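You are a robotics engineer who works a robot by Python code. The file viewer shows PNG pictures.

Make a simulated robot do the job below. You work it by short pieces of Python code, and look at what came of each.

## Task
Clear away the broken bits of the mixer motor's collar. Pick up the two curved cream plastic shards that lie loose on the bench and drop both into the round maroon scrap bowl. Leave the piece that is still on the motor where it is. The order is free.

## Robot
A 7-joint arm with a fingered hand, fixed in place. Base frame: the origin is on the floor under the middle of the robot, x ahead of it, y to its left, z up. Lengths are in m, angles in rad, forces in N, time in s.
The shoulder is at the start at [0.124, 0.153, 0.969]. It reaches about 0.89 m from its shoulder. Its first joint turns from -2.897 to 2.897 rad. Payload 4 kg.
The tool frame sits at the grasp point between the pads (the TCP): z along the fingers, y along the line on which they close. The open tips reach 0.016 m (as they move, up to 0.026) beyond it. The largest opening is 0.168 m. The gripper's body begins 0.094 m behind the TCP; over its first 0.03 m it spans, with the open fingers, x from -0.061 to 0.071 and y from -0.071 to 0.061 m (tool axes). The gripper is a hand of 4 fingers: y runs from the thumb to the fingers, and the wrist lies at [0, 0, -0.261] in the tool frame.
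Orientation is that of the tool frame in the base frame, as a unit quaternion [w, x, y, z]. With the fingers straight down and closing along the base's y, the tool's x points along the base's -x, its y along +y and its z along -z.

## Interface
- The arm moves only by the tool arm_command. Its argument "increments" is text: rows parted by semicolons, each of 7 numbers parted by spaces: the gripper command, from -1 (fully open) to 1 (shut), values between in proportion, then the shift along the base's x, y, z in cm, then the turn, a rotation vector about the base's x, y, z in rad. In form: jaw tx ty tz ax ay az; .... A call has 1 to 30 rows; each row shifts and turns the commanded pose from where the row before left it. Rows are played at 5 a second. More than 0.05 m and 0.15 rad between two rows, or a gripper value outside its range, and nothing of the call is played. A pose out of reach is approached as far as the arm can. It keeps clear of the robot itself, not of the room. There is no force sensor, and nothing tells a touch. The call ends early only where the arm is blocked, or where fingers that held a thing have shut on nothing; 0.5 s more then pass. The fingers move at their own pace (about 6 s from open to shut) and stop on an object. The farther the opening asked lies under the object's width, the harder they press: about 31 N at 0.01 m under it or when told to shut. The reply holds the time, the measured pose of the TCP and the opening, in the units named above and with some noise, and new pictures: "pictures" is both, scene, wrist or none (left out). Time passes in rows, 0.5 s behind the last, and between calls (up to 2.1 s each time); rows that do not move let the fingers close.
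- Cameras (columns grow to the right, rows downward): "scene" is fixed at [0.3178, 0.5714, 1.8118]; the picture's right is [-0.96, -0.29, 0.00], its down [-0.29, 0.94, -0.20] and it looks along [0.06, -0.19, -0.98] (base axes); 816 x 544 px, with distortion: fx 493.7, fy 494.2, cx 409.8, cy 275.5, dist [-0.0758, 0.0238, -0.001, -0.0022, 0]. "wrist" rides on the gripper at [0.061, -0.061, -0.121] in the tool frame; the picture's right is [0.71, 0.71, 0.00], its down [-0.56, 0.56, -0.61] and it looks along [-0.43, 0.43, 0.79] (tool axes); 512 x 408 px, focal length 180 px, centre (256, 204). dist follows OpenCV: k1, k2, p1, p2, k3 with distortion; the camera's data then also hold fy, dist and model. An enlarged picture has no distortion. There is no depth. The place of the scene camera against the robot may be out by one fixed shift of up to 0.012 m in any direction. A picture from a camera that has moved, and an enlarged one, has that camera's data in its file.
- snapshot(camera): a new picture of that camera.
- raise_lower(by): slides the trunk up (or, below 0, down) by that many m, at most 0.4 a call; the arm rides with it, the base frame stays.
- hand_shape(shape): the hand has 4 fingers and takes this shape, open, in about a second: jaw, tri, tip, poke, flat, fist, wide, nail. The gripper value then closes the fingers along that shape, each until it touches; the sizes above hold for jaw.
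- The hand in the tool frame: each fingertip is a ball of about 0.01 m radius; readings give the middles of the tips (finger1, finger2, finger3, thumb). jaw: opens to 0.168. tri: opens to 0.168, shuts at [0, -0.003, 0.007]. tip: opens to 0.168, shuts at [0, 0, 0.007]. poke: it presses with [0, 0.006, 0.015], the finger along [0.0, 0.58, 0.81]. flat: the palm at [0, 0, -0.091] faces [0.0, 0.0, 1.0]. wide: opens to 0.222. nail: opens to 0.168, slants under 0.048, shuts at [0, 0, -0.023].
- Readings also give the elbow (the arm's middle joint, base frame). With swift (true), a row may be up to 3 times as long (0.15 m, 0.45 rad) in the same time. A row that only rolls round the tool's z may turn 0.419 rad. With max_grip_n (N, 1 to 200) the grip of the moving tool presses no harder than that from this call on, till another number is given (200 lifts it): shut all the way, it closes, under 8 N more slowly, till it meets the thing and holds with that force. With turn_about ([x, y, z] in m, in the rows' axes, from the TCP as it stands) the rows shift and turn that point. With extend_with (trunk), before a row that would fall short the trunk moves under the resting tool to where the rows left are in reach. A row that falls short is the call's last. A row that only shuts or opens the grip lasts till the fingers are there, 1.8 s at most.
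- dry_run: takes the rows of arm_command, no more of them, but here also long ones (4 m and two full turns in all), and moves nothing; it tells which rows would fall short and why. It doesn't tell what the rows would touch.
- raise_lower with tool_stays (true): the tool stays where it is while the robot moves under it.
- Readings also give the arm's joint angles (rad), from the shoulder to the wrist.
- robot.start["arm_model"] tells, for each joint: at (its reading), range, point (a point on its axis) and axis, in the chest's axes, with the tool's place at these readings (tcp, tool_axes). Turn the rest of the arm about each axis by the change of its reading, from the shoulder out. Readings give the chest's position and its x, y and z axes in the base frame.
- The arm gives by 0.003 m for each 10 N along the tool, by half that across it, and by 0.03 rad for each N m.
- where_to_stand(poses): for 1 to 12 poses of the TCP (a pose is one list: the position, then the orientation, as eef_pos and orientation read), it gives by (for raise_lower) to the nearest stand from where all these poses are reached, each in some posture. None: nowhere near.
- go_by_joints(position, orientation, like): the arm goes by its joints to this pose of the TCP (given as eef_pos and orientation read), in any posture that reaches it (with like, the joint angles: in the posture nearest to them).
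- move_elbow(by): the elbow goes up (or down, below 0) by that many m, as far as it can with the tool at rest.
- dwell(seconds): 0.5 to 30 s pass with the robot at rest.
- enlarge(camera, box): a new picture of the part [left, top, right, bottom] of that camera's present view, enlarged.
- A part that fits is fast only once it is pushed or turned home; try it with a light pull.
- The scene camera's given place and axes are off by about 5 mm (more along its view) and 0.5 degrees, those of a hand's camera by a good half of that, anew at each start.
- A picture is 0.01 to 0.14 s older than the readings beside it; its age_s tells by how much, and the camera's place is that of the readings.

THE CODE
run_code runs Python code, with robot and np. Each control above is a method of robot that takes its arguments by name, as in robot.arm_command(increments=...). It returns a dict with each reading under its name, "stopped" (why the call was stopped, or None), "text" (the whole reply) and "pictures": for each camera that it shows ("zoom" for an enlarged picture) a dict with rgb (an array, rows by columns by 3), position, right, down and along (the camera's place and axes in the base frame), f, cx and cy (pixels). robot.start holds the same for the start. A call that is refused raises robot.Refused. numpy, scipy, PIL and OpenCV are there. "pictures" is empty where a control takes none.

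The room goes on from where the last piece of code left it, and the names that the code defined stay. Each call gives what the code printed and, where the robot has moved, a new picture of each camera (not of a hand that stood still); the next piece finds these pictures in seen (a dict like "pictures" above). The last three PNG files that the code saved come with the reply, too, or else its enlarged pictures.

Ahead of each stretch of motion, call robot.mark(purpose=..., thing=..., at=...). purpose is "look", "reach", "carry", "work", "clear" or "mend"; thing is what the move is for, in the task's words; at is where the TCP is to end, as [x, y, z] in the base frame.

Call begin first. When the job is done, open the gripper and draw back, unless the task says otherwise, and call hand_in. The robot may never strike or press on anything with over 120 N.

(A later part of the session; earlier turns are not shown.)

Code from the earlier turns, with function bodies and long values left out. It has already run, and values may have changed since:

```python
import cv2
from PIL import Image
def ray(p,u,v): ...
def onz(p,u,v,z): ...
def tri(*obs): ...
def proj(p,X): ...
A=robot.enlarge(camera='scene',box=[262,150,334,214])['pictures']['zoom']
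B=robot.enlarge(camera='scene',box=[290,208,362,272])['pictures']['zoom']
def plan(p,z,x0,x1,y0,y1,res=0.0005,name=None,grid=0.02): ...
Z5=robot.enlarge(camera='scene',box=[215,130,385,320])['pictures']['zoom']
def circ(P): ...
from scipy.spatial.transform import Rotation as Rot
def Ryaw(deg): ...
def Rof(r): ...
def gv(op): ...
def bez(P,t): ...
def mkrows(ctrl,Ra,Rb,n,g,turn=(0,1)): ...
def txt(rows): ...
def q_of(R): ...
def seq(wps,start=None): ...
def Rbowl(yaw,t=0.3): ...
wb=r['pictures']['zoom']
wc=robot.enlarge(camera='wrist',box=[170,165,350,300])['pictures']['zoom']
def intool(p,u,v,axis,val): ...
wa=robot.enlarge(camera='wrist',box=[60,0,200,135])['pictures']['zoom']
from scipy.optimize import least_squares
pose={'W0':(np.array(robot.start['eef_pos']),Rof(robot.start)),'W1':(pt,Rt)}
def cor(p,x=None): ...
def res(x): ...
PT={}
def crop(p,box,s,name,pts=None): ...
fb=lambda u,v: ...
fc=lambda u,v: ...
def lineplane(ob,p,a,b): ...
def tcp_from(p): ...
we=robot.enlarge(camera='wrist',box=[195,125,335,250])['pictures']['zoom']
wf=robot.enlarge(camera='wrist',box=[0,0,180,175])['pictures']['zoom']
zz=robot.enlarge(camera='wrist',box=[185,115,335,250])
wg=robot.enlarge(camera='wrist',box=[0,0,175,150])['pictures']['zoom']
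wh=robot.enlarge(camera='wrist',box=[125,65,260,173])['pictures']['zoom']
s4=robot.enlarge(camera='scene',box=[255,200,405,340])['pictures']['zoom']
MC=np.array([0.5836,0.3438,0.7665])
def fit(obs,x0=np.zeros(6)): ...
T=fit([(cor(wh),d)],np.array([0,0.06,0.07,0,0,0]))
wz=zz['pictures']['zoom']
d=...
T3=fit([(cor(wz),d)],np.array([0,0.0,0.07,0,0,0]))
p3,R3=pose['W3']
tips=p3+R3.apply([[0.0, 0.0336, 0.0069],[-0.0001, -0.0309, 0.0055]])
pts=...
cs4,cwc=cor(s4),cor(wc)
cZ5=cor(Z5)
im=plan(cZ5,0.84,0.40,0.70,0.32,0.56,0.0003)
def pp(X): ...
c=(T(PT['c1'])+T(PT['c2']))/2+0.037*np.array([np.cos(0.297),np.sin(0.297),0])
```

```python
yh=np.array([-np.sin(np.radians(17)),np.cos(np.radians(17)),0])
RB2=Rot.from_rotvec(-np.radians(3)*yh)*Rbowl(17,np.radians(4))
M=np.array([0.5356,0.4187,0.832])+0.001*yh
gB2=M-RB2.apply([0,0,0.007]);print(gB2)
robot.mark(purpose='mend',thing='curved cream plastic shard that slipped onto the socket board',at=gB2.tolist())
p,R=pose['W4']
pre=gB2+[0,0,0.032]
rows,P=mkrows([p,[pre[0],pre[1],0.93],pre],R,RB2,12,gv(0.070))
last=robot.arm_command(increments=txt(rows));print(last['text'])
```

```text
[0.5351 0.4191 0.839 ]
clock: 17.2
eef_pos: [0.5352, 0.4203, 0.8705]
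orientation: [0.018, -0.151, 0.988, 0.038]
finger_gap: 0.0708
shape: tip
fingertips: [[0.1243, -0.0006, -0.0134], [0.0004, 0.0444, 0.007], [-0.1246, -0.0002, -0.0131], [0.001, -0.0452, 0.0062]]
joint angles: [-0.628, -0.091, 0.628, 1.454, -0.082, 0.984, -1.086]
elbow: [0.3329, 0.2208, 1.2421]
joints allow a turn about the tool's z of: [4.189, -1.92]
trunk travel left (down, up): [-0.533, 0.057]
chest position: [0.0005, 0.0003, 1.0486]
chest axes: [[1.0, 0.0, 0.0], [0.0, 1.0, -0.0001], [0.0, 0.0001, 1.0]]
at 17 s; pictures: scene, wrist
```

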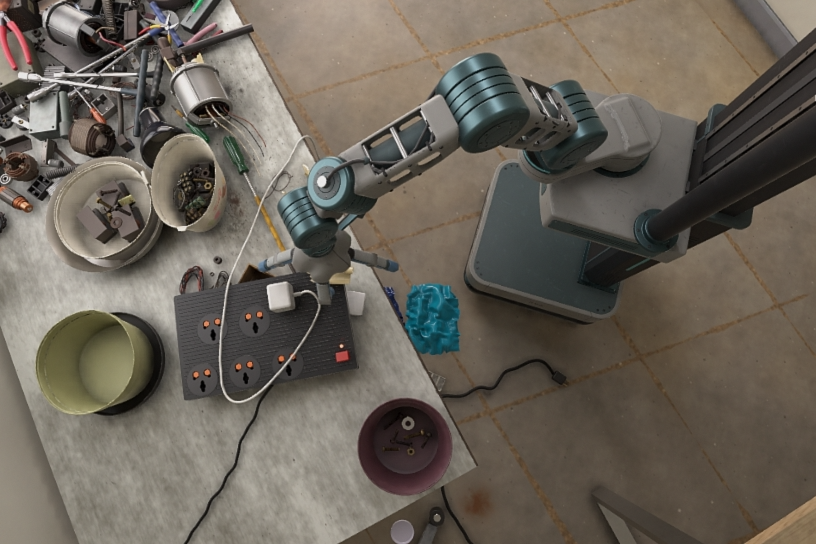

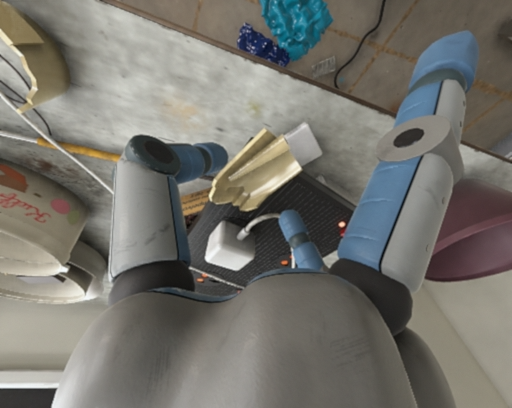

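```python
W5=seen['wrist'];W5['tag']='W5';pose['W5']=tcp_from(W5);print(pose['W5'][0],(pose['W5'][1]*RB2.inv()).as_rotvec())
wi=robot.enlarge(camera='wrist',box=[195,120,335,232])['pictures']['zoom'];wi['tag']='W5'
names=['c1','c2','t1','t2','t3','boss','bossend','n1','n2','tip','notch']
ge=[onz(cor(wh),u/2,v/2,0.8235) for u,v in [(748,512),(785,540),(821,566),(858,593)]]
uv=proj(cor(wi),np.array([T(PT[n]) for n in names]+ge));print(np.round(uv*2).tolist())
wi2=dict(wi);wi2['rgb']=(255*(wi['rgb']/255.)**0.75).astype(np.uint8)
crop(wi2,(0,0,512,408),2,'a.png',uv)
```

```text
[0.5348 0.4198 0.8718] [-0.0003  0.0017  0.0039]
[[510.0, 55.0], [786.0, 362.0], [329.0, 653.0], [279.0, 617.0], [455.0, 635.0], [638.0, 102.0], [256.0, 431.0], [144.0, 425.0], [126.0, 467.0], [108.0, 550.0], [352.0, 481.0], [685.0, 410.0], [721.0, 433.0], [756.0, 455.0], [793.0, 478.0]]
at 17 s; pictures: a.png
```

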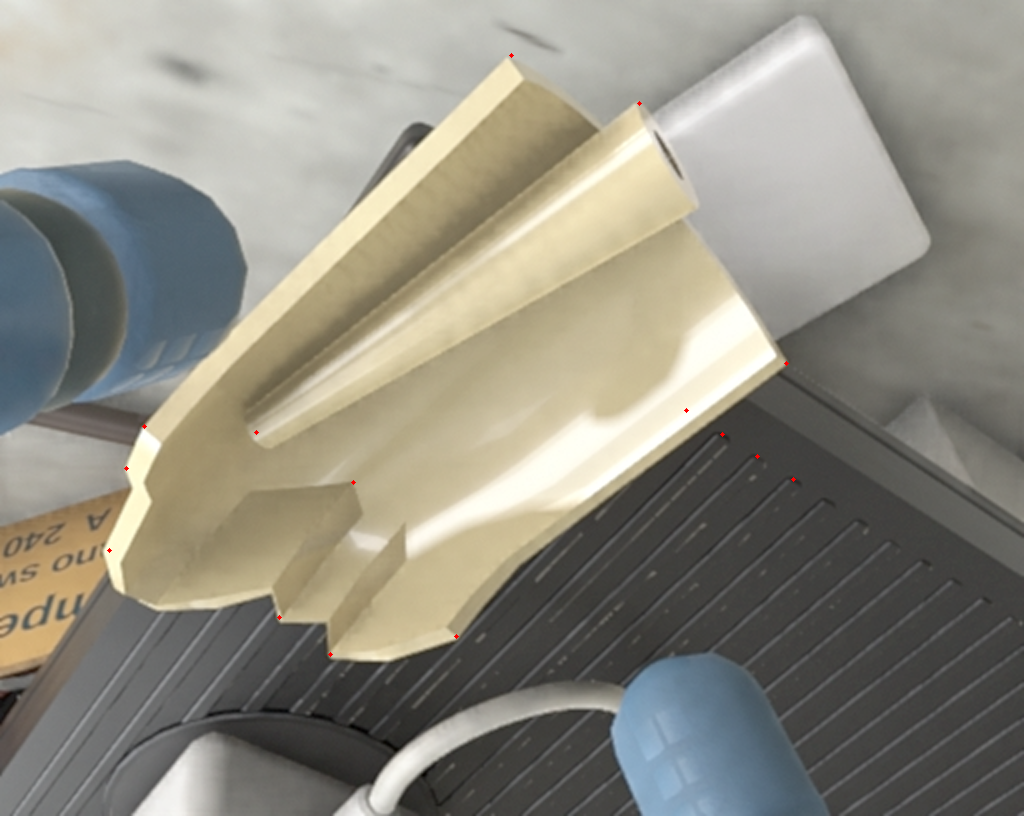

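```python
p=pose['W5'][0]
rows,P=mkrows([p,[gB2[0],gB2[1]+0.0003,0.8393]],RB2,RB2,5,gv(0.066))
last=robot.arm_command(increments=txt(rows+[[1,0,0,0,0,0,0]]),max_grip_n=8);print(last['text'])
wj=robot.enlarge(camera='wrist',box=[185,125,335,245])['pictures']['zoom']
crop(wj,(0,0,512,408),2,'a.png')
```

```text
clock: 20.4
eef_pos: [0.5353, 0.4203, 0.8397]
orientation: [0.019, -0.147, 0.988, 0.039]
finger_gap: 0.0361
shape: tip
fingertips: [[0.1118, 0.0, -0.0035], [0.0002, 0.021, 0.0034], [-0.1114, 0.0005, -0.0028], [0.0004, -0.0208, 0.0042]]
joint angles: [-0.625, -0.096, 0.681, 1.491, -0.072, 0.897, -1.087]
elbow: [0.34, 0.2267, 1.2291]
joints allow a turn about the tool's z of: [4.189, -1.92]
trunk travel left (down, up): [-0.533, 0.057]
chest position: [0.0006, 0.0003, 1.0486]
chest axes: [[1.0, 0.0, -0.0001], [0.0, 1.0, -0.0002], [0.0001, 0.0002, 1.0]]
at 20 s; pictures: scene, wrist, a.png
```

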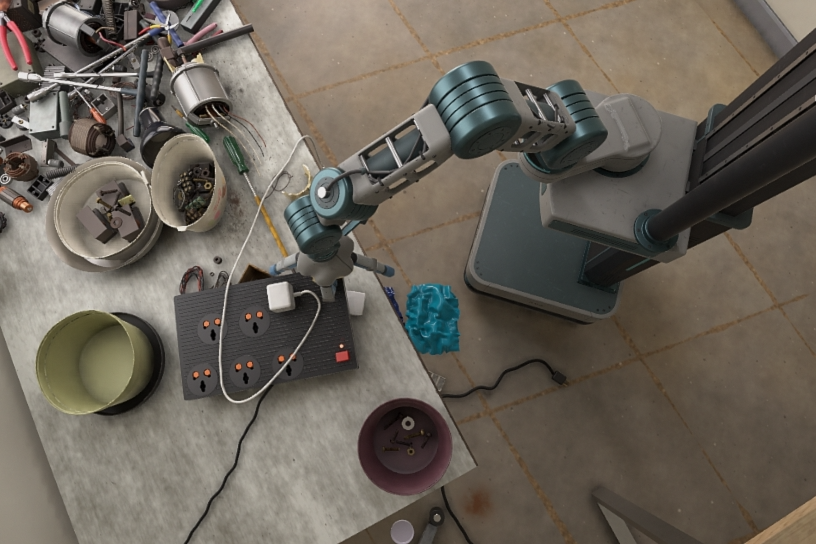

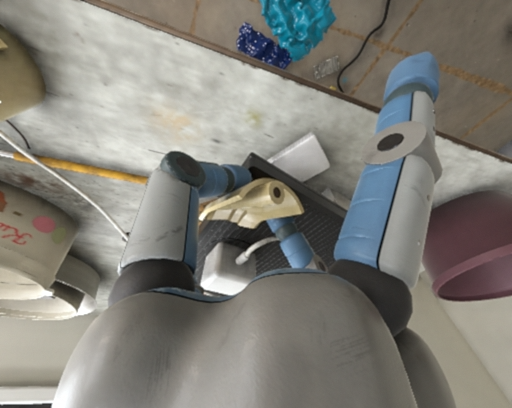

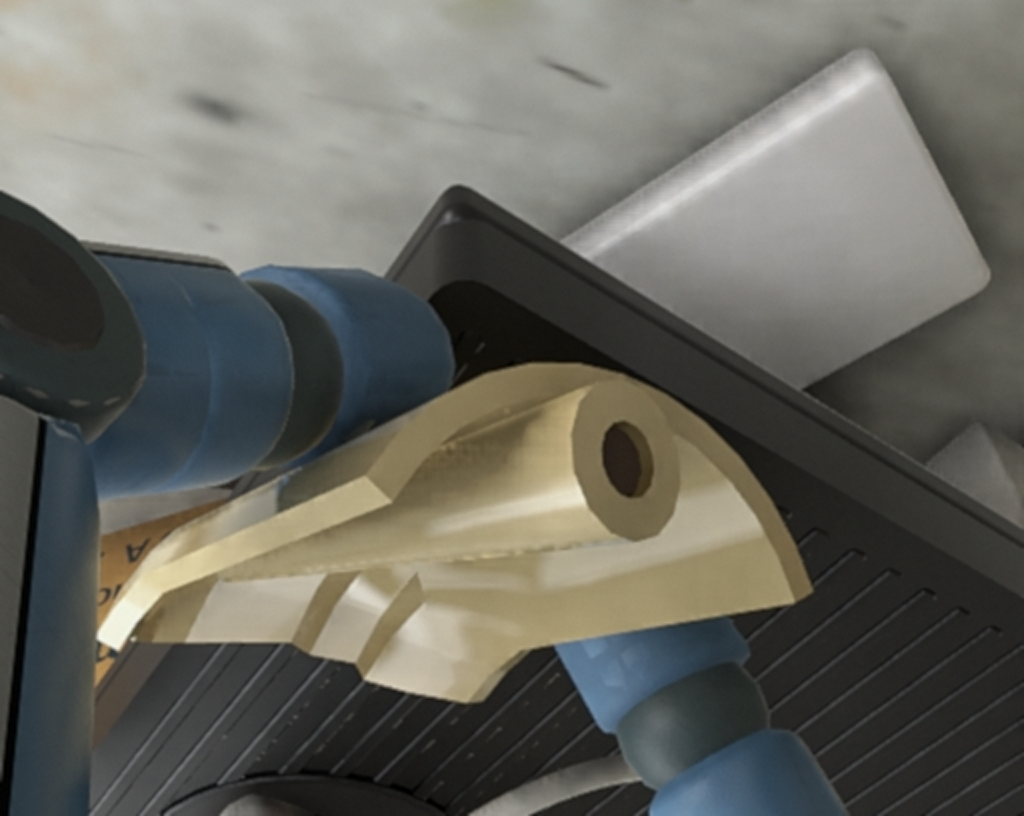

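```python
sn=robot.snapshot(camera='wrist');print(sn['text'],[k for k in sn])
W6=sn['pictures']['wrist'];W6['tag']='W6';pose['W6']=tcp_from(W6);print(pose['W6'][0])
wj['tag']='W6'
wk=robot.enlarge(camera='wrist',box=[185,145,335,265])['pictures']['zoom'];wk['tag']='W6'
crop(W6,(0,0,512,408),2,'a.png')
crop(wk,(0,0,512,408),2,'b.png')
s6=robot.enlarge(camera='scene',box=[265,225,400,330])['pictures']['zoom'];s6['tag']='S'
Image.fromarray(s6['rgb']).save('c.png')
d={k:(u/2-.5,v/2-.5) for k,(u,v) in {'c1':(366,474),'c2':(812,593),'t1':(363,680),'t2':(297,648),'t3':(478,702),'notch':(358,572)}.items()}
T6=fit([(cor(wj),d)],np.array([-0.049,0.0747,0.09,0,0.3,-0.34]))
p6,R6=pose['W6']
for n in names: print(n,R6.inv().apply(T6(PT[n])-p6),T6(PT[n]))
```

```text
taken ['stopped', 'text', 'taken', 'pictures']
[0.5351 0.4191 0.8391]
fit [-0.0396  0.0716  0.0903 -0.5422  0.248  -0.1578] deg [-31.0675  14.2097  -9.0417] rms 4.056216384231252
c1 [ 0.0169 -0.0308 -0.0436] [0.5266 0.3813 0.8795]
c2 [ 0.0285  0.0171 -0.0281] [0.5021 0.4249 0.8668]
t1 [-0.041   0.0146  0.0084] [0.5703 0.4455 0.8338]
t2 [-0.0436  0.0056  0.0092] [0.5754 0.4377 0.8326]
t3 [-0.0247  0.0224 -0.0041] [0.5521 0.4473 0.846 ]
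boss [ 0.0281 -0.0189 -0.0377] [0.5127 0.3899 0.874 ]
bossend [-0.0296 -0.0175 -0.005 ] [0.5684 0.4105 0.8444]
n1 [-0.0408 -0.0259 -0.016 ] [0.5812 0.4048 0.8552]
n2 [-0.0465 -0.0238 -0.0089] [0.5862 0.409  0.8486]
tip [-0.058  -0.0179  0.0148] [0.5962 0.4199 0.826 ]
notch [-0.0225 -0.0039  0.0062] [0.558  0.4224 0.8338]
at 20 s; pictures: a.png, b.png, c.png
```

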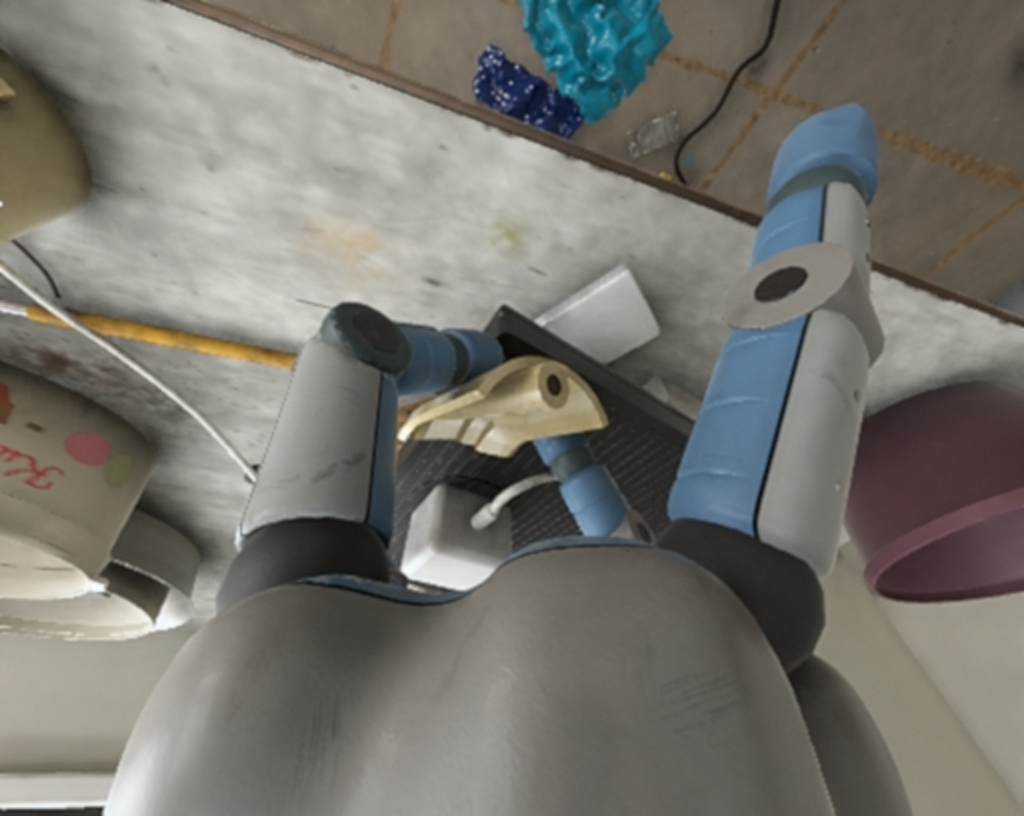

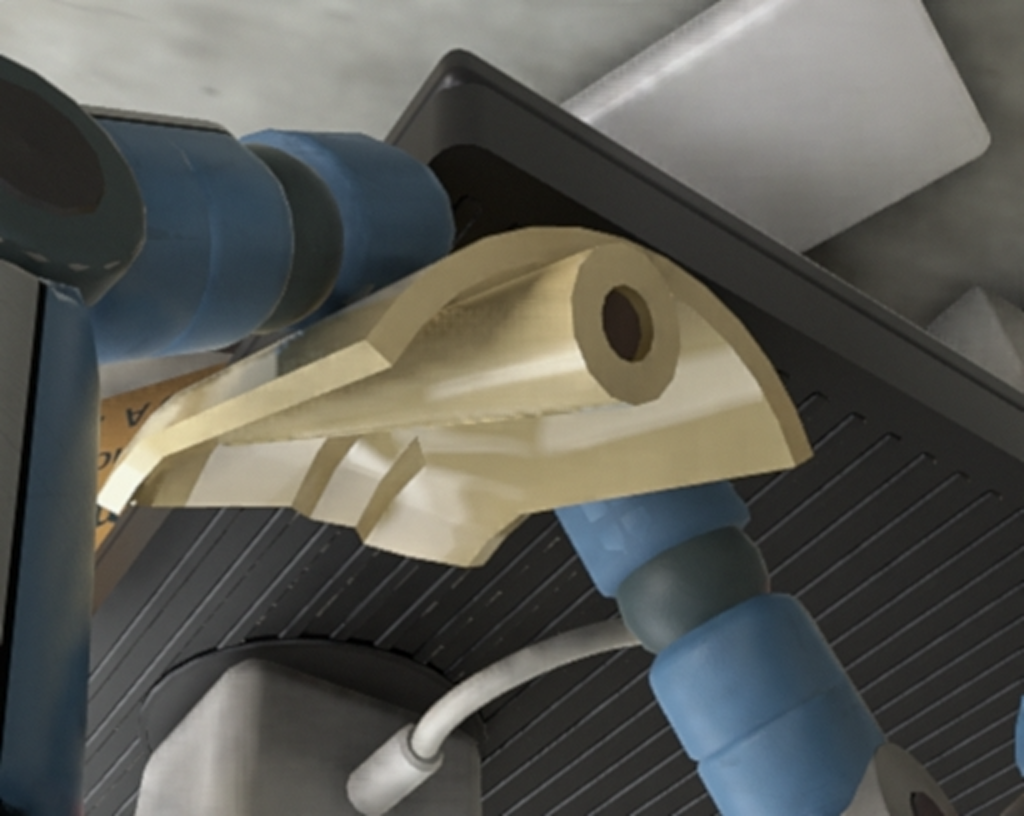

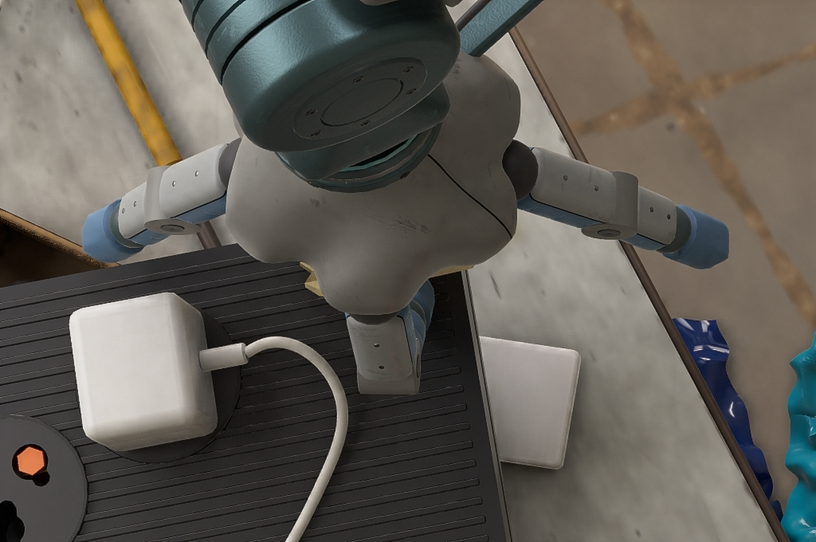

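```python
robot.mark(purpose='mend',thing='curved cream plastic shard, grip anew',at=[0.535,0.419,0.845])
last=robot.arm_command(increments=txt([[gv(0.066),0,0,0,0,0,0]]));print(last['text'])
wl=robot.enlarge(camera='wrist',box=[185,125,335,245])['pictures']['zoom']
crop(wl,(0,0,512,408),2,'a.png')
```

```text
clock: 21.3
eef_pos: [0.5354, 0.4203, 0.84]
orientation: [0.019, -0.147, 0.988, 0.039]
finger_gap: 0.0634
shape: tip
fingertips: [[0.1244, 0.0001, -0.0134], [0.0002, 0.0426, 0.0068], [-0.1239, 0.0003, -0.0137], [-0.0004, -0.0416, 0.0078]]
joint angles: [-0.625, -0.096, 0.679, 1.491, -0.072, 0.897, -1.087]
elbow: [0.34, 0.2267, 1.2291]
joints allow a turn about the tool's z of: [4.189, -1.92]
trunk travel left (down, up): [-0.533, 0.057]
chest position: [0.0005, 0.0003, 1.0486]
chest axes: [[1.0, 0.0, 0.0], [0.0, 1.0, -0.0002], [0.0, 0.0002, 1.0]]
at 21 s; pictures: scene, wrist, a.png
```

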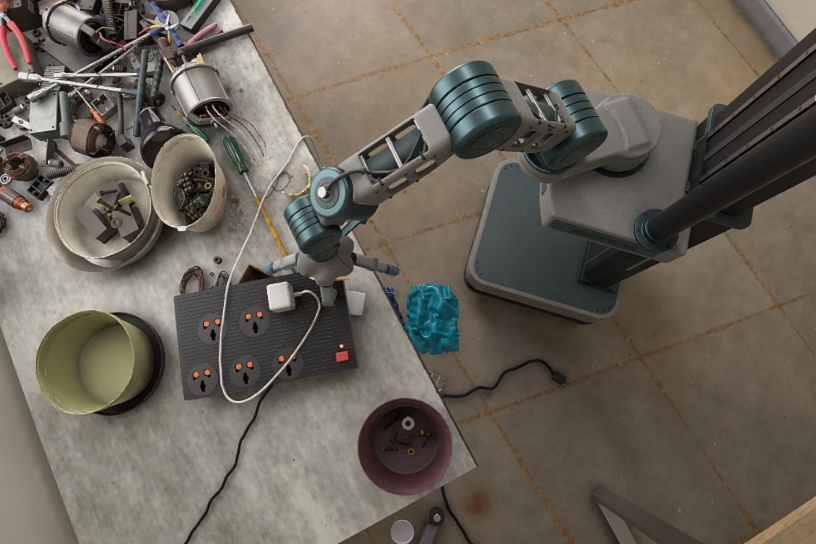

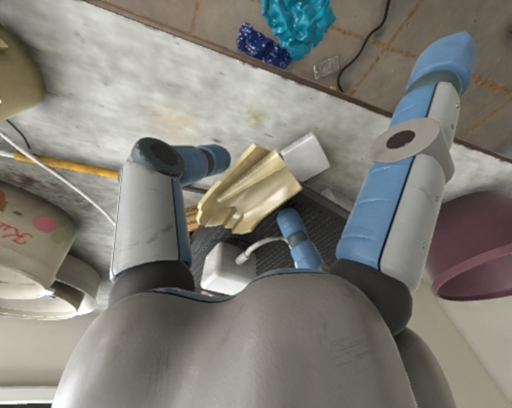

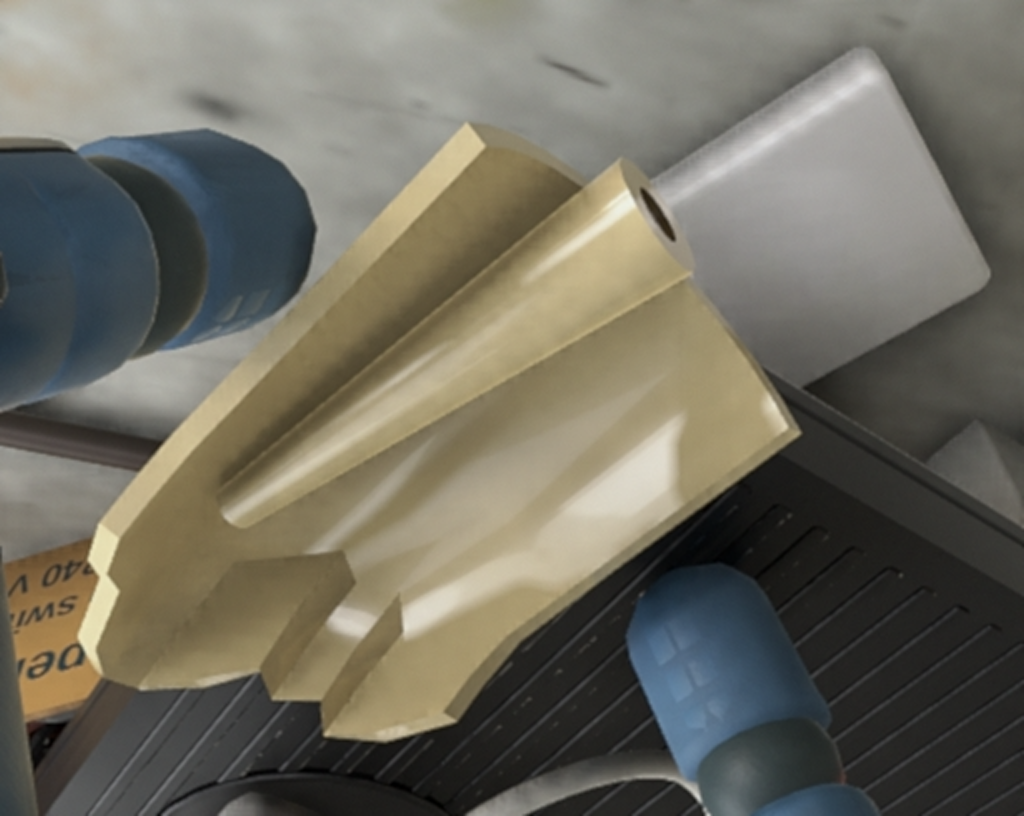

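```python
wm=robot.enlarge(camera='wrist',box=[185,125,335,245])['pictures']['zoom'];wm['tag']='W7';pose['W7']=tcp_from(wm)
print('change',np.abs(wm['rgb'].astype(float)-wl['rgb']).mean())
wl['tag']='W7'
d={k:(u/2-.5,v/2-.5) for k,(u,v) in {'c1':(467,122),'c2':(802,433),'t1':(324,736),'t2':(272,699),'t3':(458,722),'notch':(344,551),'boss':(621,157),'n1':(99,522),'n2':(87,559),'tip':(78,635)}.items()}
T7=fit([(cor(wl),d)],np.array([-0.049,0.0747,0.074,0,0.0,-0.34]))
p7,R7=pose['W7'];print(p7)
for n in names: print(n,R7.inv().apply(T7(PT[n])-p7),T7(PT[n]))
def balls(p,tips):
    pts=[]
    for c in tips:
        o=p['position'];dd=(c-o)/np.linalg.norm(c-o);e1=np.cross(dd,[1,0,0]);e1/=np.linalg.norm(e1);e2=np.cross(dd,e1)
        pts+=[c]+[c+0.01*(np.cos(a)*e1+np.sin(a)*e2) for a in np.linspace(0,6.28,24)]
    return pts
crop(wm,(0,0,512,408),2,'a.png',proj(cor(wm),np.array(balls(cor(wm),p7+R7.apply([[0,0.0421,0.007],[0,-0.0421,0.007]]))+[T7(PT[n]) for n in d])))
```

```text
change 3.428045534620098
fit [-0.0432  0.0686  0.0751  0.013   0.0038 -0.3055] deg [  0.7427   0.2204 -17.5021] rms 1.5913104956293123
[0.5352 0.4191 0.8393]
c1 [ 0.0321 -0.035  -0.0033] [0.5146 0.3763 0.8385]
c2 [ 0.0336  0.0166 -0.0046] [0.4981 0.4249 0.8434]
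t1 [-0.0447  0.0121 -0.0025] [0.5744 0.4433 0.8449]
t2 [-0.0472  0.0035  0.0006] [0.5793 0.4361 0.8414]
t3 [-0.0249  0.0184 -0.009 ] [0.5534 0.4431 0.8509]
boss [ 0.0388 -0.0198  0.0014] [0.5039 0.3892 0.8345]
bossend [-0.0275 -0.0195  0.0038] [0.5673 0.4087 0.8355]
n1 [-0.032  -0.0333 -0.0065] [0.5754 0.3961 0.8451]
n2 [-0.0404 -0.0301 -0.0039] [0.5825 0.4017 0.8431]
tip [-0.0618 -0.0192  0.0085] [0.6001 0.4192 0.8326]
notch [-0.0268 -0.0018  0.0106] [0.5617 0.426  0.83  ]
at 21 s; pictures: a.png
```

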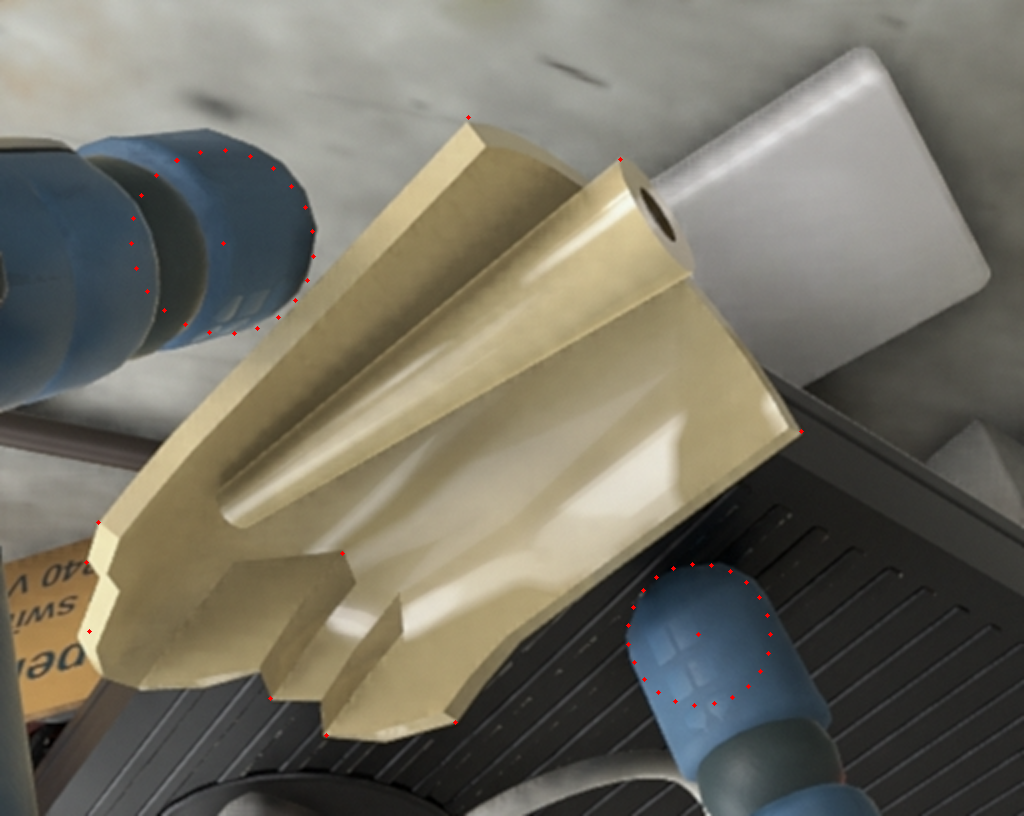

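```python
dv=R7.apply([-0.002,-0.008,-0.0072]);print(dv)
g=gv(0.066)
rows=[[g,*(100*dv*np.array([.6,.6,.35])),0,0,0.017],[g,*(100*dv*np.array([.4,.4,.65])),0,0,0.017],[1,0,0,0,0,0,0]]
last=robot.arm_command(increments=txt(rows),max_grip_n=4);print(last['text'])
wn=robot.enlarge(camera='wrist',box=[185,125,335,245])['pictures']['zoom'];wn['tag']='W8';pose['W8']=tcp_from(wn)
crop(wn,(0,0,512,408),2,'a.png')
```

```text
[ 0.004  -0.0077  0.0067]
clock: 23.4
eef_pos: [0.5399, 0.4114, 0.8452]
orientation: [0.018, -0.164, 0.985, 0.039]
finger_gap: 0.0465
shape: tip
fingertips: [[0.1168, 0.0, -0.0073], [-0.0003, 0.0333, 0.0075], [-0.1172, -0.0003, -0.007], [0.0003, -0.0317, 0.0072]]
joint angles: [-0.609, -0.098, 0.665, 1.492, -0.079, 0.911, -1.131]
elbow: [0.3439, 0.2156, 1.2335]
joints allow a turn about the tool's z of: [4.189, -1.92]
trunk travel left (down, up): [-0.533, 0.057]
chest position: [0.0006, 0.0003, 1.0486]
chest axes: [[1.0, 0.0, -0.0001], [0.0, 1.0, -0.0002], [0.0001, 0.0002, 1.0]]
at 23 s; pictures: scene, wrist, a.png
```

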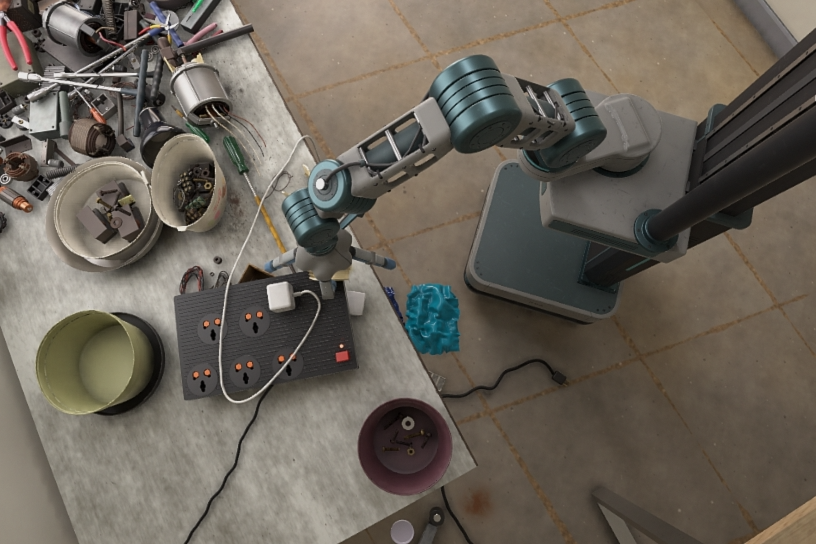

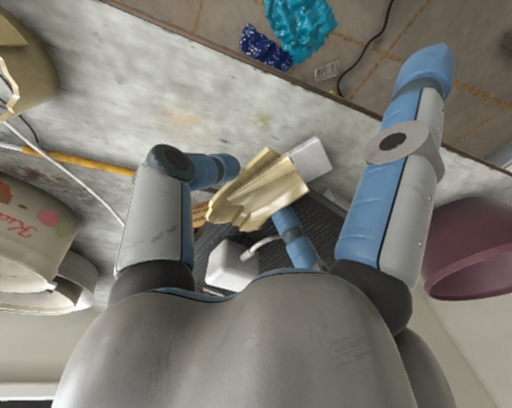

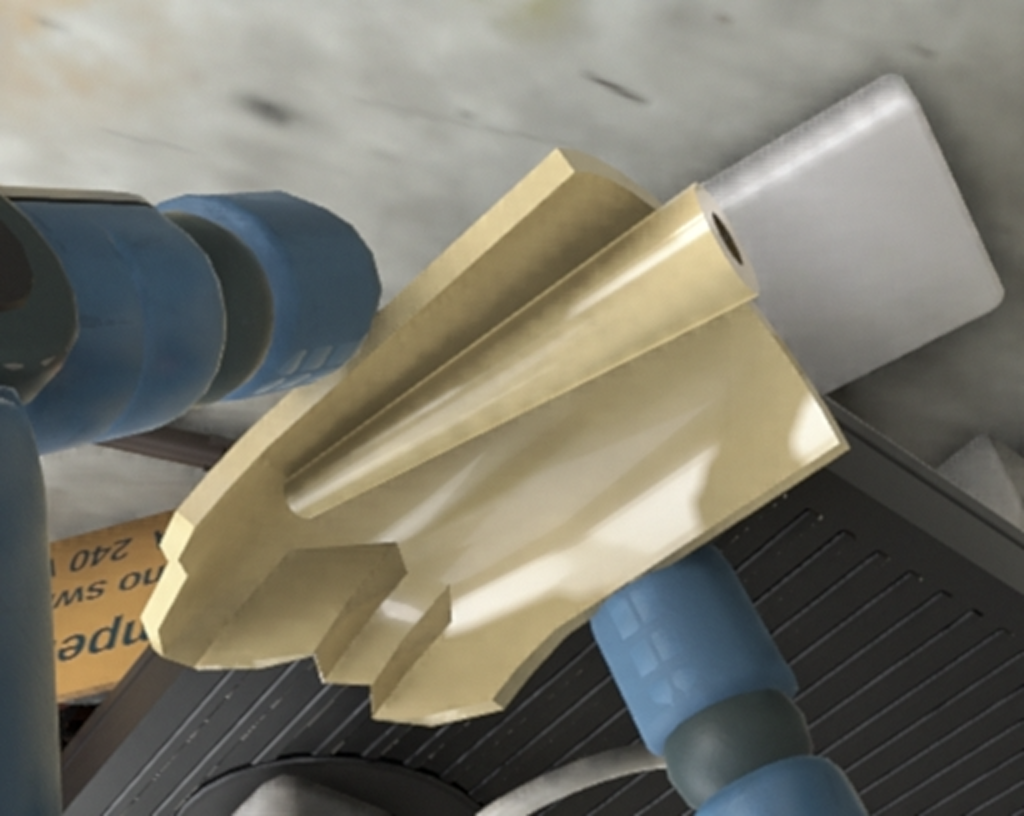

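```python
d8={k:(u/2-.5,v/2-.5) for k,(u,v) in {'c1':(558,148),'c2':(849,447),'t1':(371,717),'t2':(324,682),'t3':(504,709),'notch':(396,543),'boss':(695,183),'n1':(175,512),'n2':(160,546),'tip':(141,617)}.items()}
T8=fit([(cor(wn),d8)],np.array([-0.049,0.0747,0.074,0,0.0,-0.34]))
p8,R8=pose['W8']
for n in ('c1','c2','t3','n1','tip'): print(n,R8.inv().apply(T8(PT[n])-p8))
robot.mark(purpose='carry',thing='curved cream plastic shard, to the maroon scrap bowl',at=[0.295,0.70,0.855])
rows,P=mkrows([p8,p8+[-0.008,0.008,0.045]],R8,R8,6,1)
last=robot.arm_command(increments=txt(rows),max_grip_n=4);print(last['text'])
wo=robot.enlarge(camera='wrist',box=[185,125,335,245])['pictures']['zoom'];wo['tag']='W9';pose['W9']=tcp_from(wo)
crop(wo,(0,0,512,408),2,'a.png',list(d8.values()))
```

```text
fit [-0.044   0.0685  0.0748 -0.0086  0.0105 -0.3056] deg [ -0.495    0.5992 -17.5113] rms 1.1278635063101978
c1 [ 0.0353 -0.0254  0.0017]
c2 [0.035  0.0263 0.0014]
t3 [-0.0236  0.0261 -0.0023]
n1 [-0.0289 -0.0259 -0.0006]
tip [-0.0589 -0.0132  0.0151]
clock: 25.1
eef_pos: [0.5335, 0.4192, 0.8905]
orientation: [0.019, -0.164, 0.986, 0.04]
finger_gap: 0.0457
shape: tip
fingertips: [[0.106, 0.0007, 0.0004], [-0.0003, 0.0333, 0.0075], [-0.1074, -0.0001, 0.0001], [0.0003, -0.0317, 0.0072]]
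joint angles: [-0.62, -0.105, 0.59, 1.447, -0.091, 1.028, -1.098]
elbow: [0.3283, 0.2138, 1.2478]
joints allow a turn about the tool's z of: [4.189, -1.92]
trunk travel left (down, up): [-0.533, 0.057]
chest position: [0.0006, 0.0003, 1.0486]
chest axes: [[1.0, 0.0, -0.0001], [0.0, 1.0, -0.0002], [0.0001, 0.0002, 1.0]]
at 25 s; pictures: scene, wrist, a.png
```

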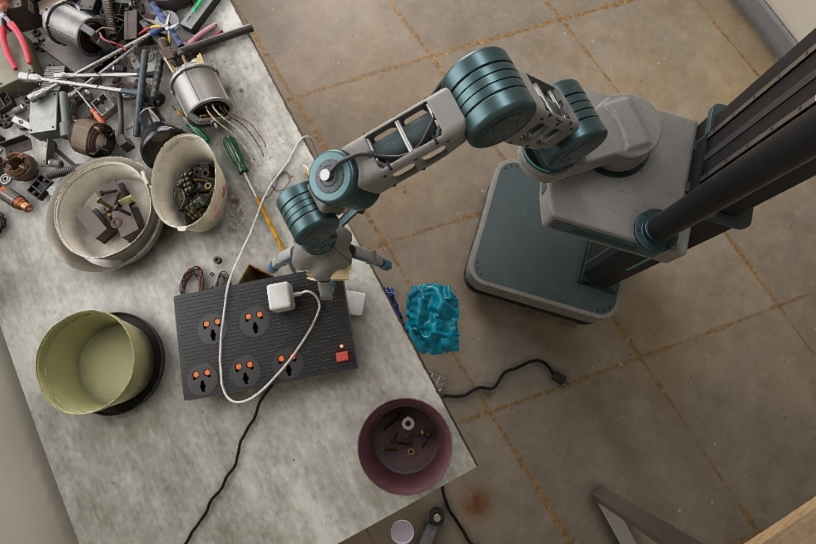

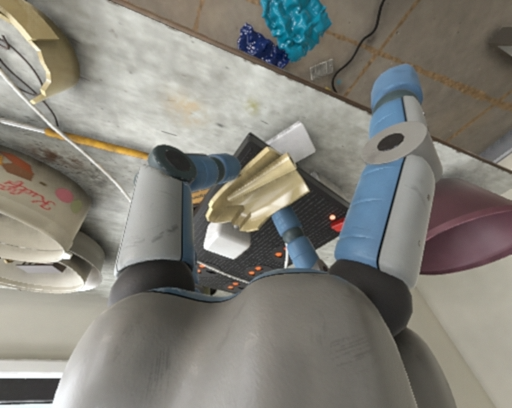

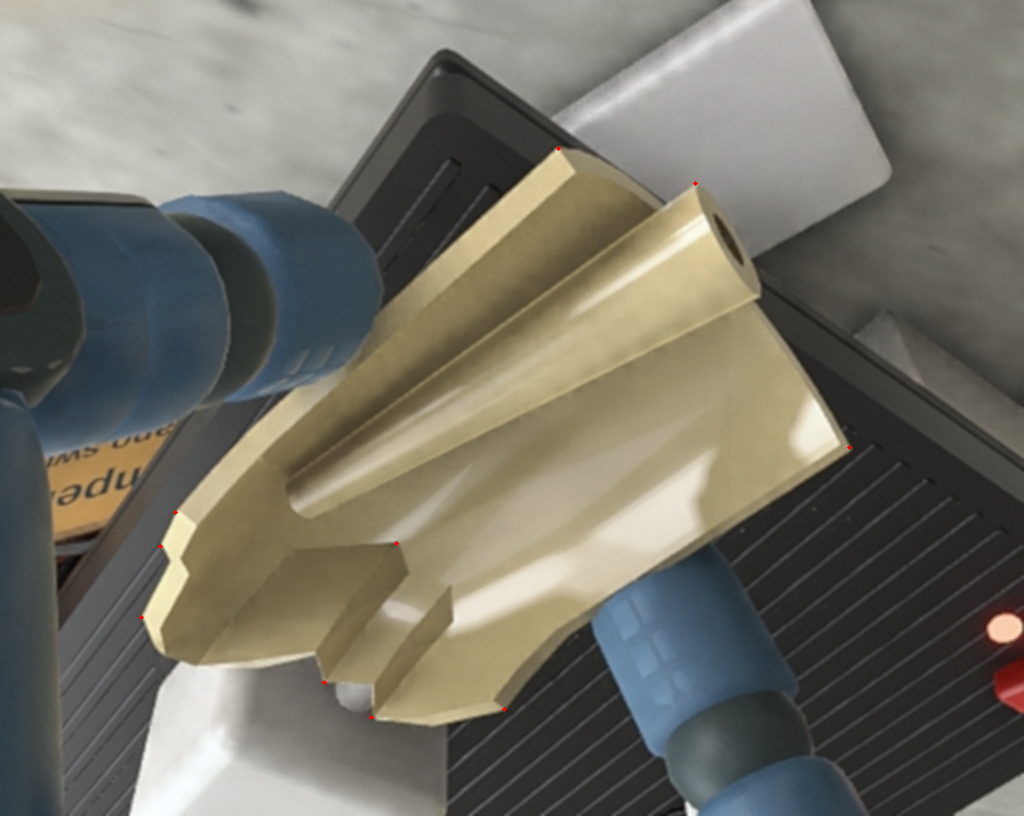

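```python
p9,R9=pose['W9'];RD=Rbowl(4,0.21)
rows,P=mkrows([p9,[0.49,0.47,0.925],[0.30,0.69,0.935],[0.293,0.698,0.871]],R9,RD,15,1)
print(np.linalg.norm(np.diff(P,axis=0),axis=1).max())
t=robot.dry_run(increments=txt(rows))['text'];print(t)
if t.startswith('every row'):
    last=robot.arm_command(increments=txt(rows),max_grip_n=4);print(last['text'])
```

```text
0.040304535747076306
every row is in reach
fingertips at the last pose, as now bent (base frame): [[0.186, 0.691, 0.871], [0.29, 0.733, 0.871], [0.4, 0.707, 0.871], [0.295, 0.669, 0.858]]
clock: 28.6
eef_pos: [0.293, 0.699, 0.8716]
orientation: [-0.004, -0.039, 0.994, 0.102]
finger_gap: 0.0457
shape: tip
fingertips: [[0.106, 0.0007, 0.0004], [-0.0003, 0.0333, 0.0075], [-0.1074, -0.0001, 0.0001], [0.0003, -0.0317, 0.0072]]
joint angles: [-1.086, -0.148, 0.986, 0.84, -0.192, 1.119, -0.236]
elbow: [0.217, 0.3714, 1.1649]
joints allow a turn about the tool's z of: [3.142, -3.316]
trunk travel left (down, up): [-0.533, 0.057]
chest position: [0.0005, 0.0004, 1.0486]
chest axes: [[1.0, 0.0, 0.0], [0.0, 1.0, -0.0002], [0.0, 0.0002, 1.0]]
at 29 s; pictures: scene, wrist
```

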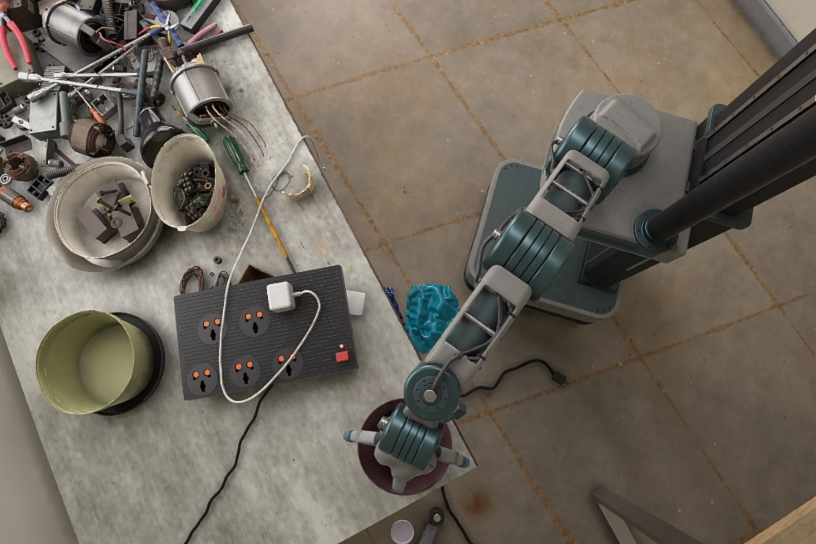

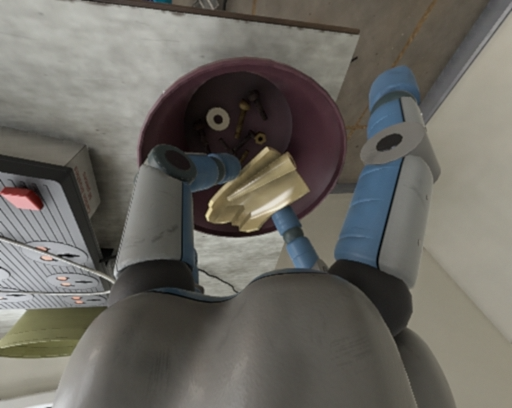

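```python
last=robot.arm_command(increments=txt([[1,0.2,0,-0.9,0,0,0],[1,0.15,0,-0.7,0,0,0]]),max_grip_n=4)
robot.mark(purpose='clear',thing='curved cream plastic shard, let go into the maroon scrap bowl',at=[0.2965,0.699,0.855])
last=robot.arm_command(increments=txt([[gv(0.07),0,0,0,0,0,0]]));print(last['text'])
zz=robot.enlarge(camera='wrist',box=[130,50,360,240])
```

```text
clock: 30.5
eef_pos: [0.2951, 0.6993, 0.8562]
orientation: [-0.004, -0.039, 0.994, 0.102]
finger_gap: 0.068
shape: tip
fingertips: [[0.1227, -0.0001, -0.0115], [0.0, 0.0456, 0.0068], [-0.1218, 0.0006, -0.0114], [-0.0002, -0.0451, 0.0073]]
joint angles: [-1.08, -0.152, 1.011, 0.85, -0.18, 1.086, -0.251]
elbow: [0.2197, 0.3746, 1.1581]
joints allow a turn about the tool's z of: [3.316, -2.793]
trunk travel left (down, up): [-0.533, 0.057]
chest position: [0.0005, 0.0004, 1.0486]
chest axes: [[1.0, 0.0, 0.0], [0.0, 1.0, -0.0003], [0.0, 0.0003, 1.0]]
at 31 s; pictures: scene, wrist, 071_zoom.png
```

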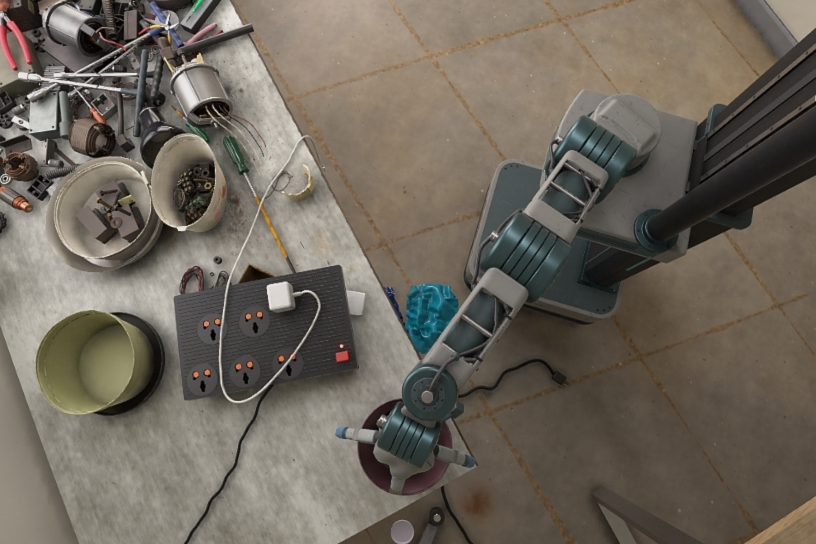

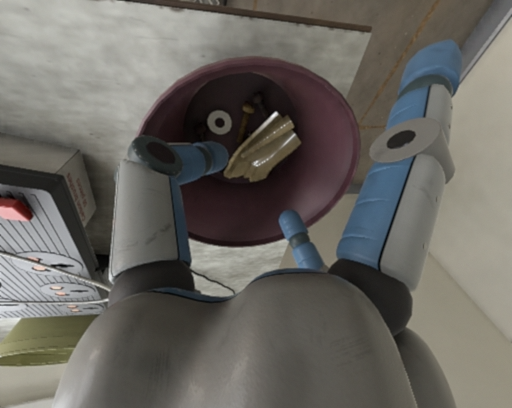

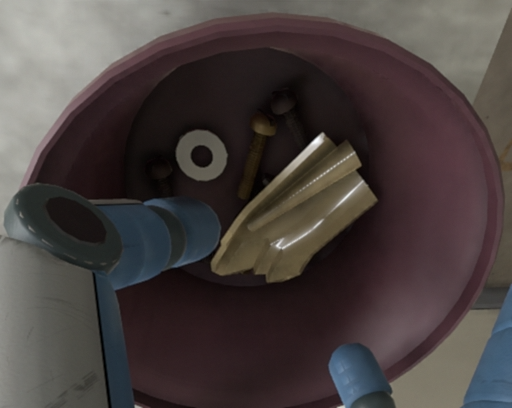

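```python
cA,cwa,cwf,cwg=cor(A),cor(wa),cor(wf),cor(wg)
A2=robot.enlarge(camera='scene',box=[262,150,334,214])['pictures']['zoom'];A2['tag']='S'
E=[]
for n,ob in {'e1':[(cA,470,347),(cwa,320,262),(cwf,229,246),(cwg,364,231)],'e2':[(cwa,314,310),(cwf,228,314),(cwg,358,295)],'e3':[(cwa,281,351),(cwf,181,365),(cwg,318,339)],'tabin':[(cwa,283,193),(cwf,162,158),(cwg,320,150)],'in2':[(cwf,113,123),(cwg,291,121)],'wire':[(cwa,179,165),(cwg,152,79),(cA,366,221)]}.items():
    X,e=tri(*ob);print(n,X,np.round(e,4));E.append(X)
base=[onz(cA,u,v,0.753) for u,v in [(410,435),(370,433),(445,426),(480,406),(510,378)]];print(np.array(base))
print(circ([PT['tipA'],PT['tipB'],E[0],E[1],E[2]]))
im=plan(cor(A2),0.799,0.62,0.76,0.17,0.31,0.0002,'a.png',0.01)
W10=seen['wrist'];p10,R10=tcp_from(W10)
RC=Ryaw(-92);preC=np.array([0.6555,0.239,0.835])
rows,P=mkrows([p10,p10+[0,0,0.16],[0.6555,0.239,1.0],preC],R10,RC,24,gv(0.03),turn=(0.08,0.92))
print(np.linalg.norm(np.diff(P,axis=0),axis=1).max(),np.linalg.norm(np.array(rows)[:,4:],axis=1).max());print(P)
print(robot.dry_run(increments=txt(rows+[[0,0,0,-4.7,0,0,0]]))['text'])
```

```text
e1 [0.6619 0.2563 0.791 ] [0.     0.0008 0.0006 0.001 ]
e2 [0.6686 0.2688 0.7978] [0.0005 0.0007 0.0003]
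e3 [0.6844 0.277  0.8024] [0.0004 0.0005 0.0007]
tabin [0.6597 0.2387 0.7966] [0.0013 0.0012 0.0011]
in2 [0.6586 0.2333 0.8031] [0.0008 0.0008]
wire [0.7147 0.2176 0.7517] [0.0009 0.0009 0.0004]
[[0.6817 0.2731 0.753 ]
 [0.6923 0.2757 0.753 ]
 [0.6735 0.2679 0.753 ]
 [0.6663 0.2598 0.753 ]
 [0.6611 0.2499 0.753 ]]
(array([0.6961, 0.2382]), np.float64(0.04002056525343359), np.float64(0.0008563604133393373))
0.044615965621911856 0.1315591347569006
[[0.2952 0.6993 0.8541]
 [0.2953 0.6992 0.857 ]
 [0.2959 0.6984 0.8656]
 [0.2985 0.6951 0.8793]
 [0.3049 0.6869 0.8961]
 [0.3161 0.6727 0.9131]
 [0.3315 0.6529 0.9284]
 [0.3507 0.6284 0.9413]
 [0.3727 0.6003 0.9515]
 [0.397  0.5693 0.9591]
 [0.4229 0.5362 0.9641]
 [0.4499 0.5017 0.9665]
 [0.4774 0.4666 0.9663]
 [0.5048 0.4315 0.9636]
 [0.5316 0.3972 0.9584]
 [0.5573 0.3645 0.9506]
 [0.5812 0.3339 0.9404]
 [0.6027 0.3064 0.9277]
 [0.6213 0.2827 0.9127]
 [0.6361 0.2638 0.8957]
 [0.6465 0.2505 0.8776]
 [0.6525 0.2429 0.8604]
 [0.6549 0.2398 0.8466]
 [0.6555 0.2391 0.8379]
 [0.6555 0.239  0.835 ]]
every row is in reach
fingertips at the last pose, as now bent (base frame): [[0.661, 0.361, 0.8], [0.701, 0.237, 0.782], [0.651, 0.117, 0.8], [0.611, 0.241, 0.782]]
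at 31 s; pictures: scene, wrist, a.png
```

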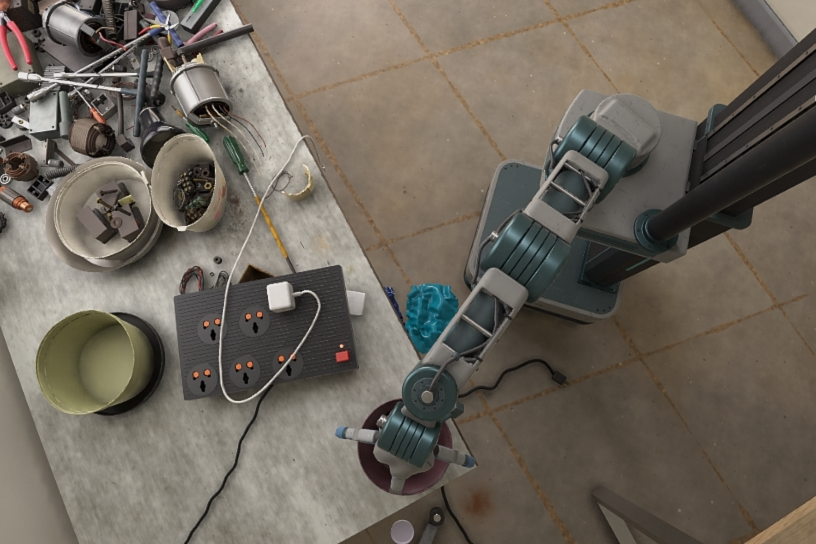

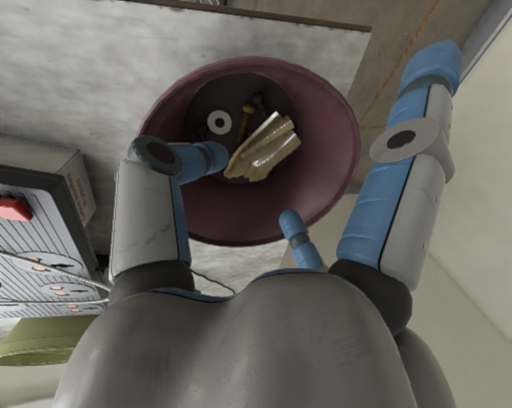

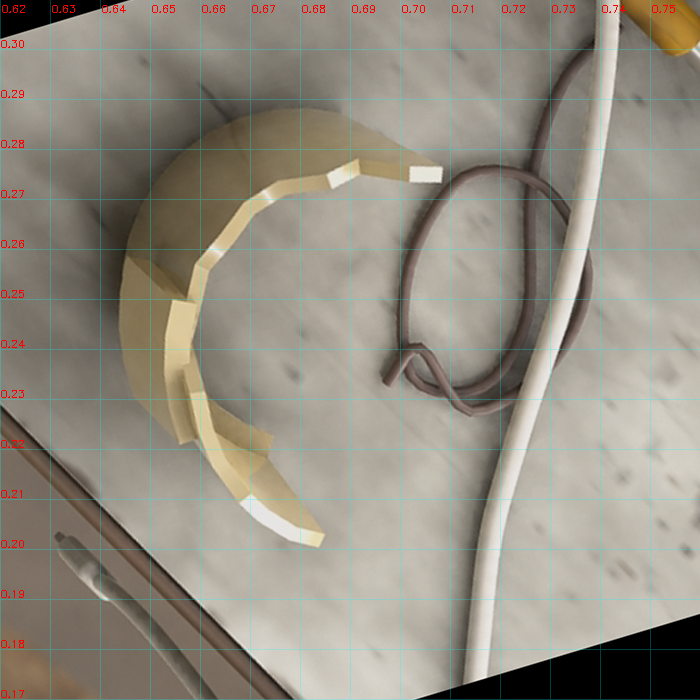

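```python
gC=np.array([0.6557,0.2395,0.791])
rows,P=mkrows([p10,p10+[0,0,0.13],[0.56,0.36,1.0],gC+[0,0,0.16],gC+[0,0,0.08],gC],R10,RC,27,gv(0.03),turn=(0.06,0.86))
print(np.linalg.norm(np.diff(P,axis=0),axis=1).max(),np.linalg.norm(np.array(rows)[:,4:],axis=1).max());print(P[[3,4,5,6,7,10,13,16,19,22,23,24]])
t=robot.dry_run(increments=txt(rows))['text'];print(t)
if t.startswith('every row'):
    robot.mark(purpose='reach',thing='second curved cream plastic shard, standing on its edge',at=gC.tolist())
    last=robot.arm_command(increments=txt(rows),max_grip_n=8);print(last['text'])
    zz=robot.enlarge(camera='wrist',box=[170,110,350,260])
```

```text
0.041861747563214306 0.12307043382697942
[[0.2982 0.6955 0.8751]
 [0.3038 0.6883 0.8889]
 [0.3132 0.6762 0.9031]
 [0.3262 0.6596 0.9163]
 [0.3424 0.6389 0.9281]
 [0.4047 0.5592 0.9532]
 [0.4794 0.4638 0.962 ]
 [0.5557 0.3665 0.9517]
 [0.6207 0.2839 0.9157]
 [0.6526 0.2434 0.8498]
 [0.6549 0.2406 0.8293]
 [0.6555 0.2397 0.8127]]
every row is in reach
fingertips at the last pose, as now bent (base frame): [[0.661, 0.361, 0.803], [0.702, 0.238, 0.785], [0.652, 0.118, 0.803], [0.612, 0.241, 0.785]]
clock: 36.3
eef_pos: [0.658, 0.2392, 0.7926]
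orientation: [0.001, 0.721, 0.693, 0.002]
finger_gap: 0.03
shape: tip
fingertips: [[0.1233, 0.0003, -0.0134], [-0.0003, 0.0239, 0.0076], [-0.1244, -0.0002, -0.0126], [0.0003, -0.0241, 0.0065]]
joint angles: [-0.538, 0.209, 0.876, 1.309, -0.002, 0.953, 0.365]
elbow: [0.4158, 0.1578, 1.1907]
joints allow a turn about the tool's z of: [2.793, -3.491]
trunk travel left (down, up): [-0.533, 0.057]
chest position: [0.0007, 0.0003, 1.0481]
chest axes: [[1.0, 0.0, -0.0002], [0.0, 1.0, -0.0002], [0.0002, 0.0002, 1.0]]
at 36 s; pictures: scene, wrist, 078_zoom.png
```

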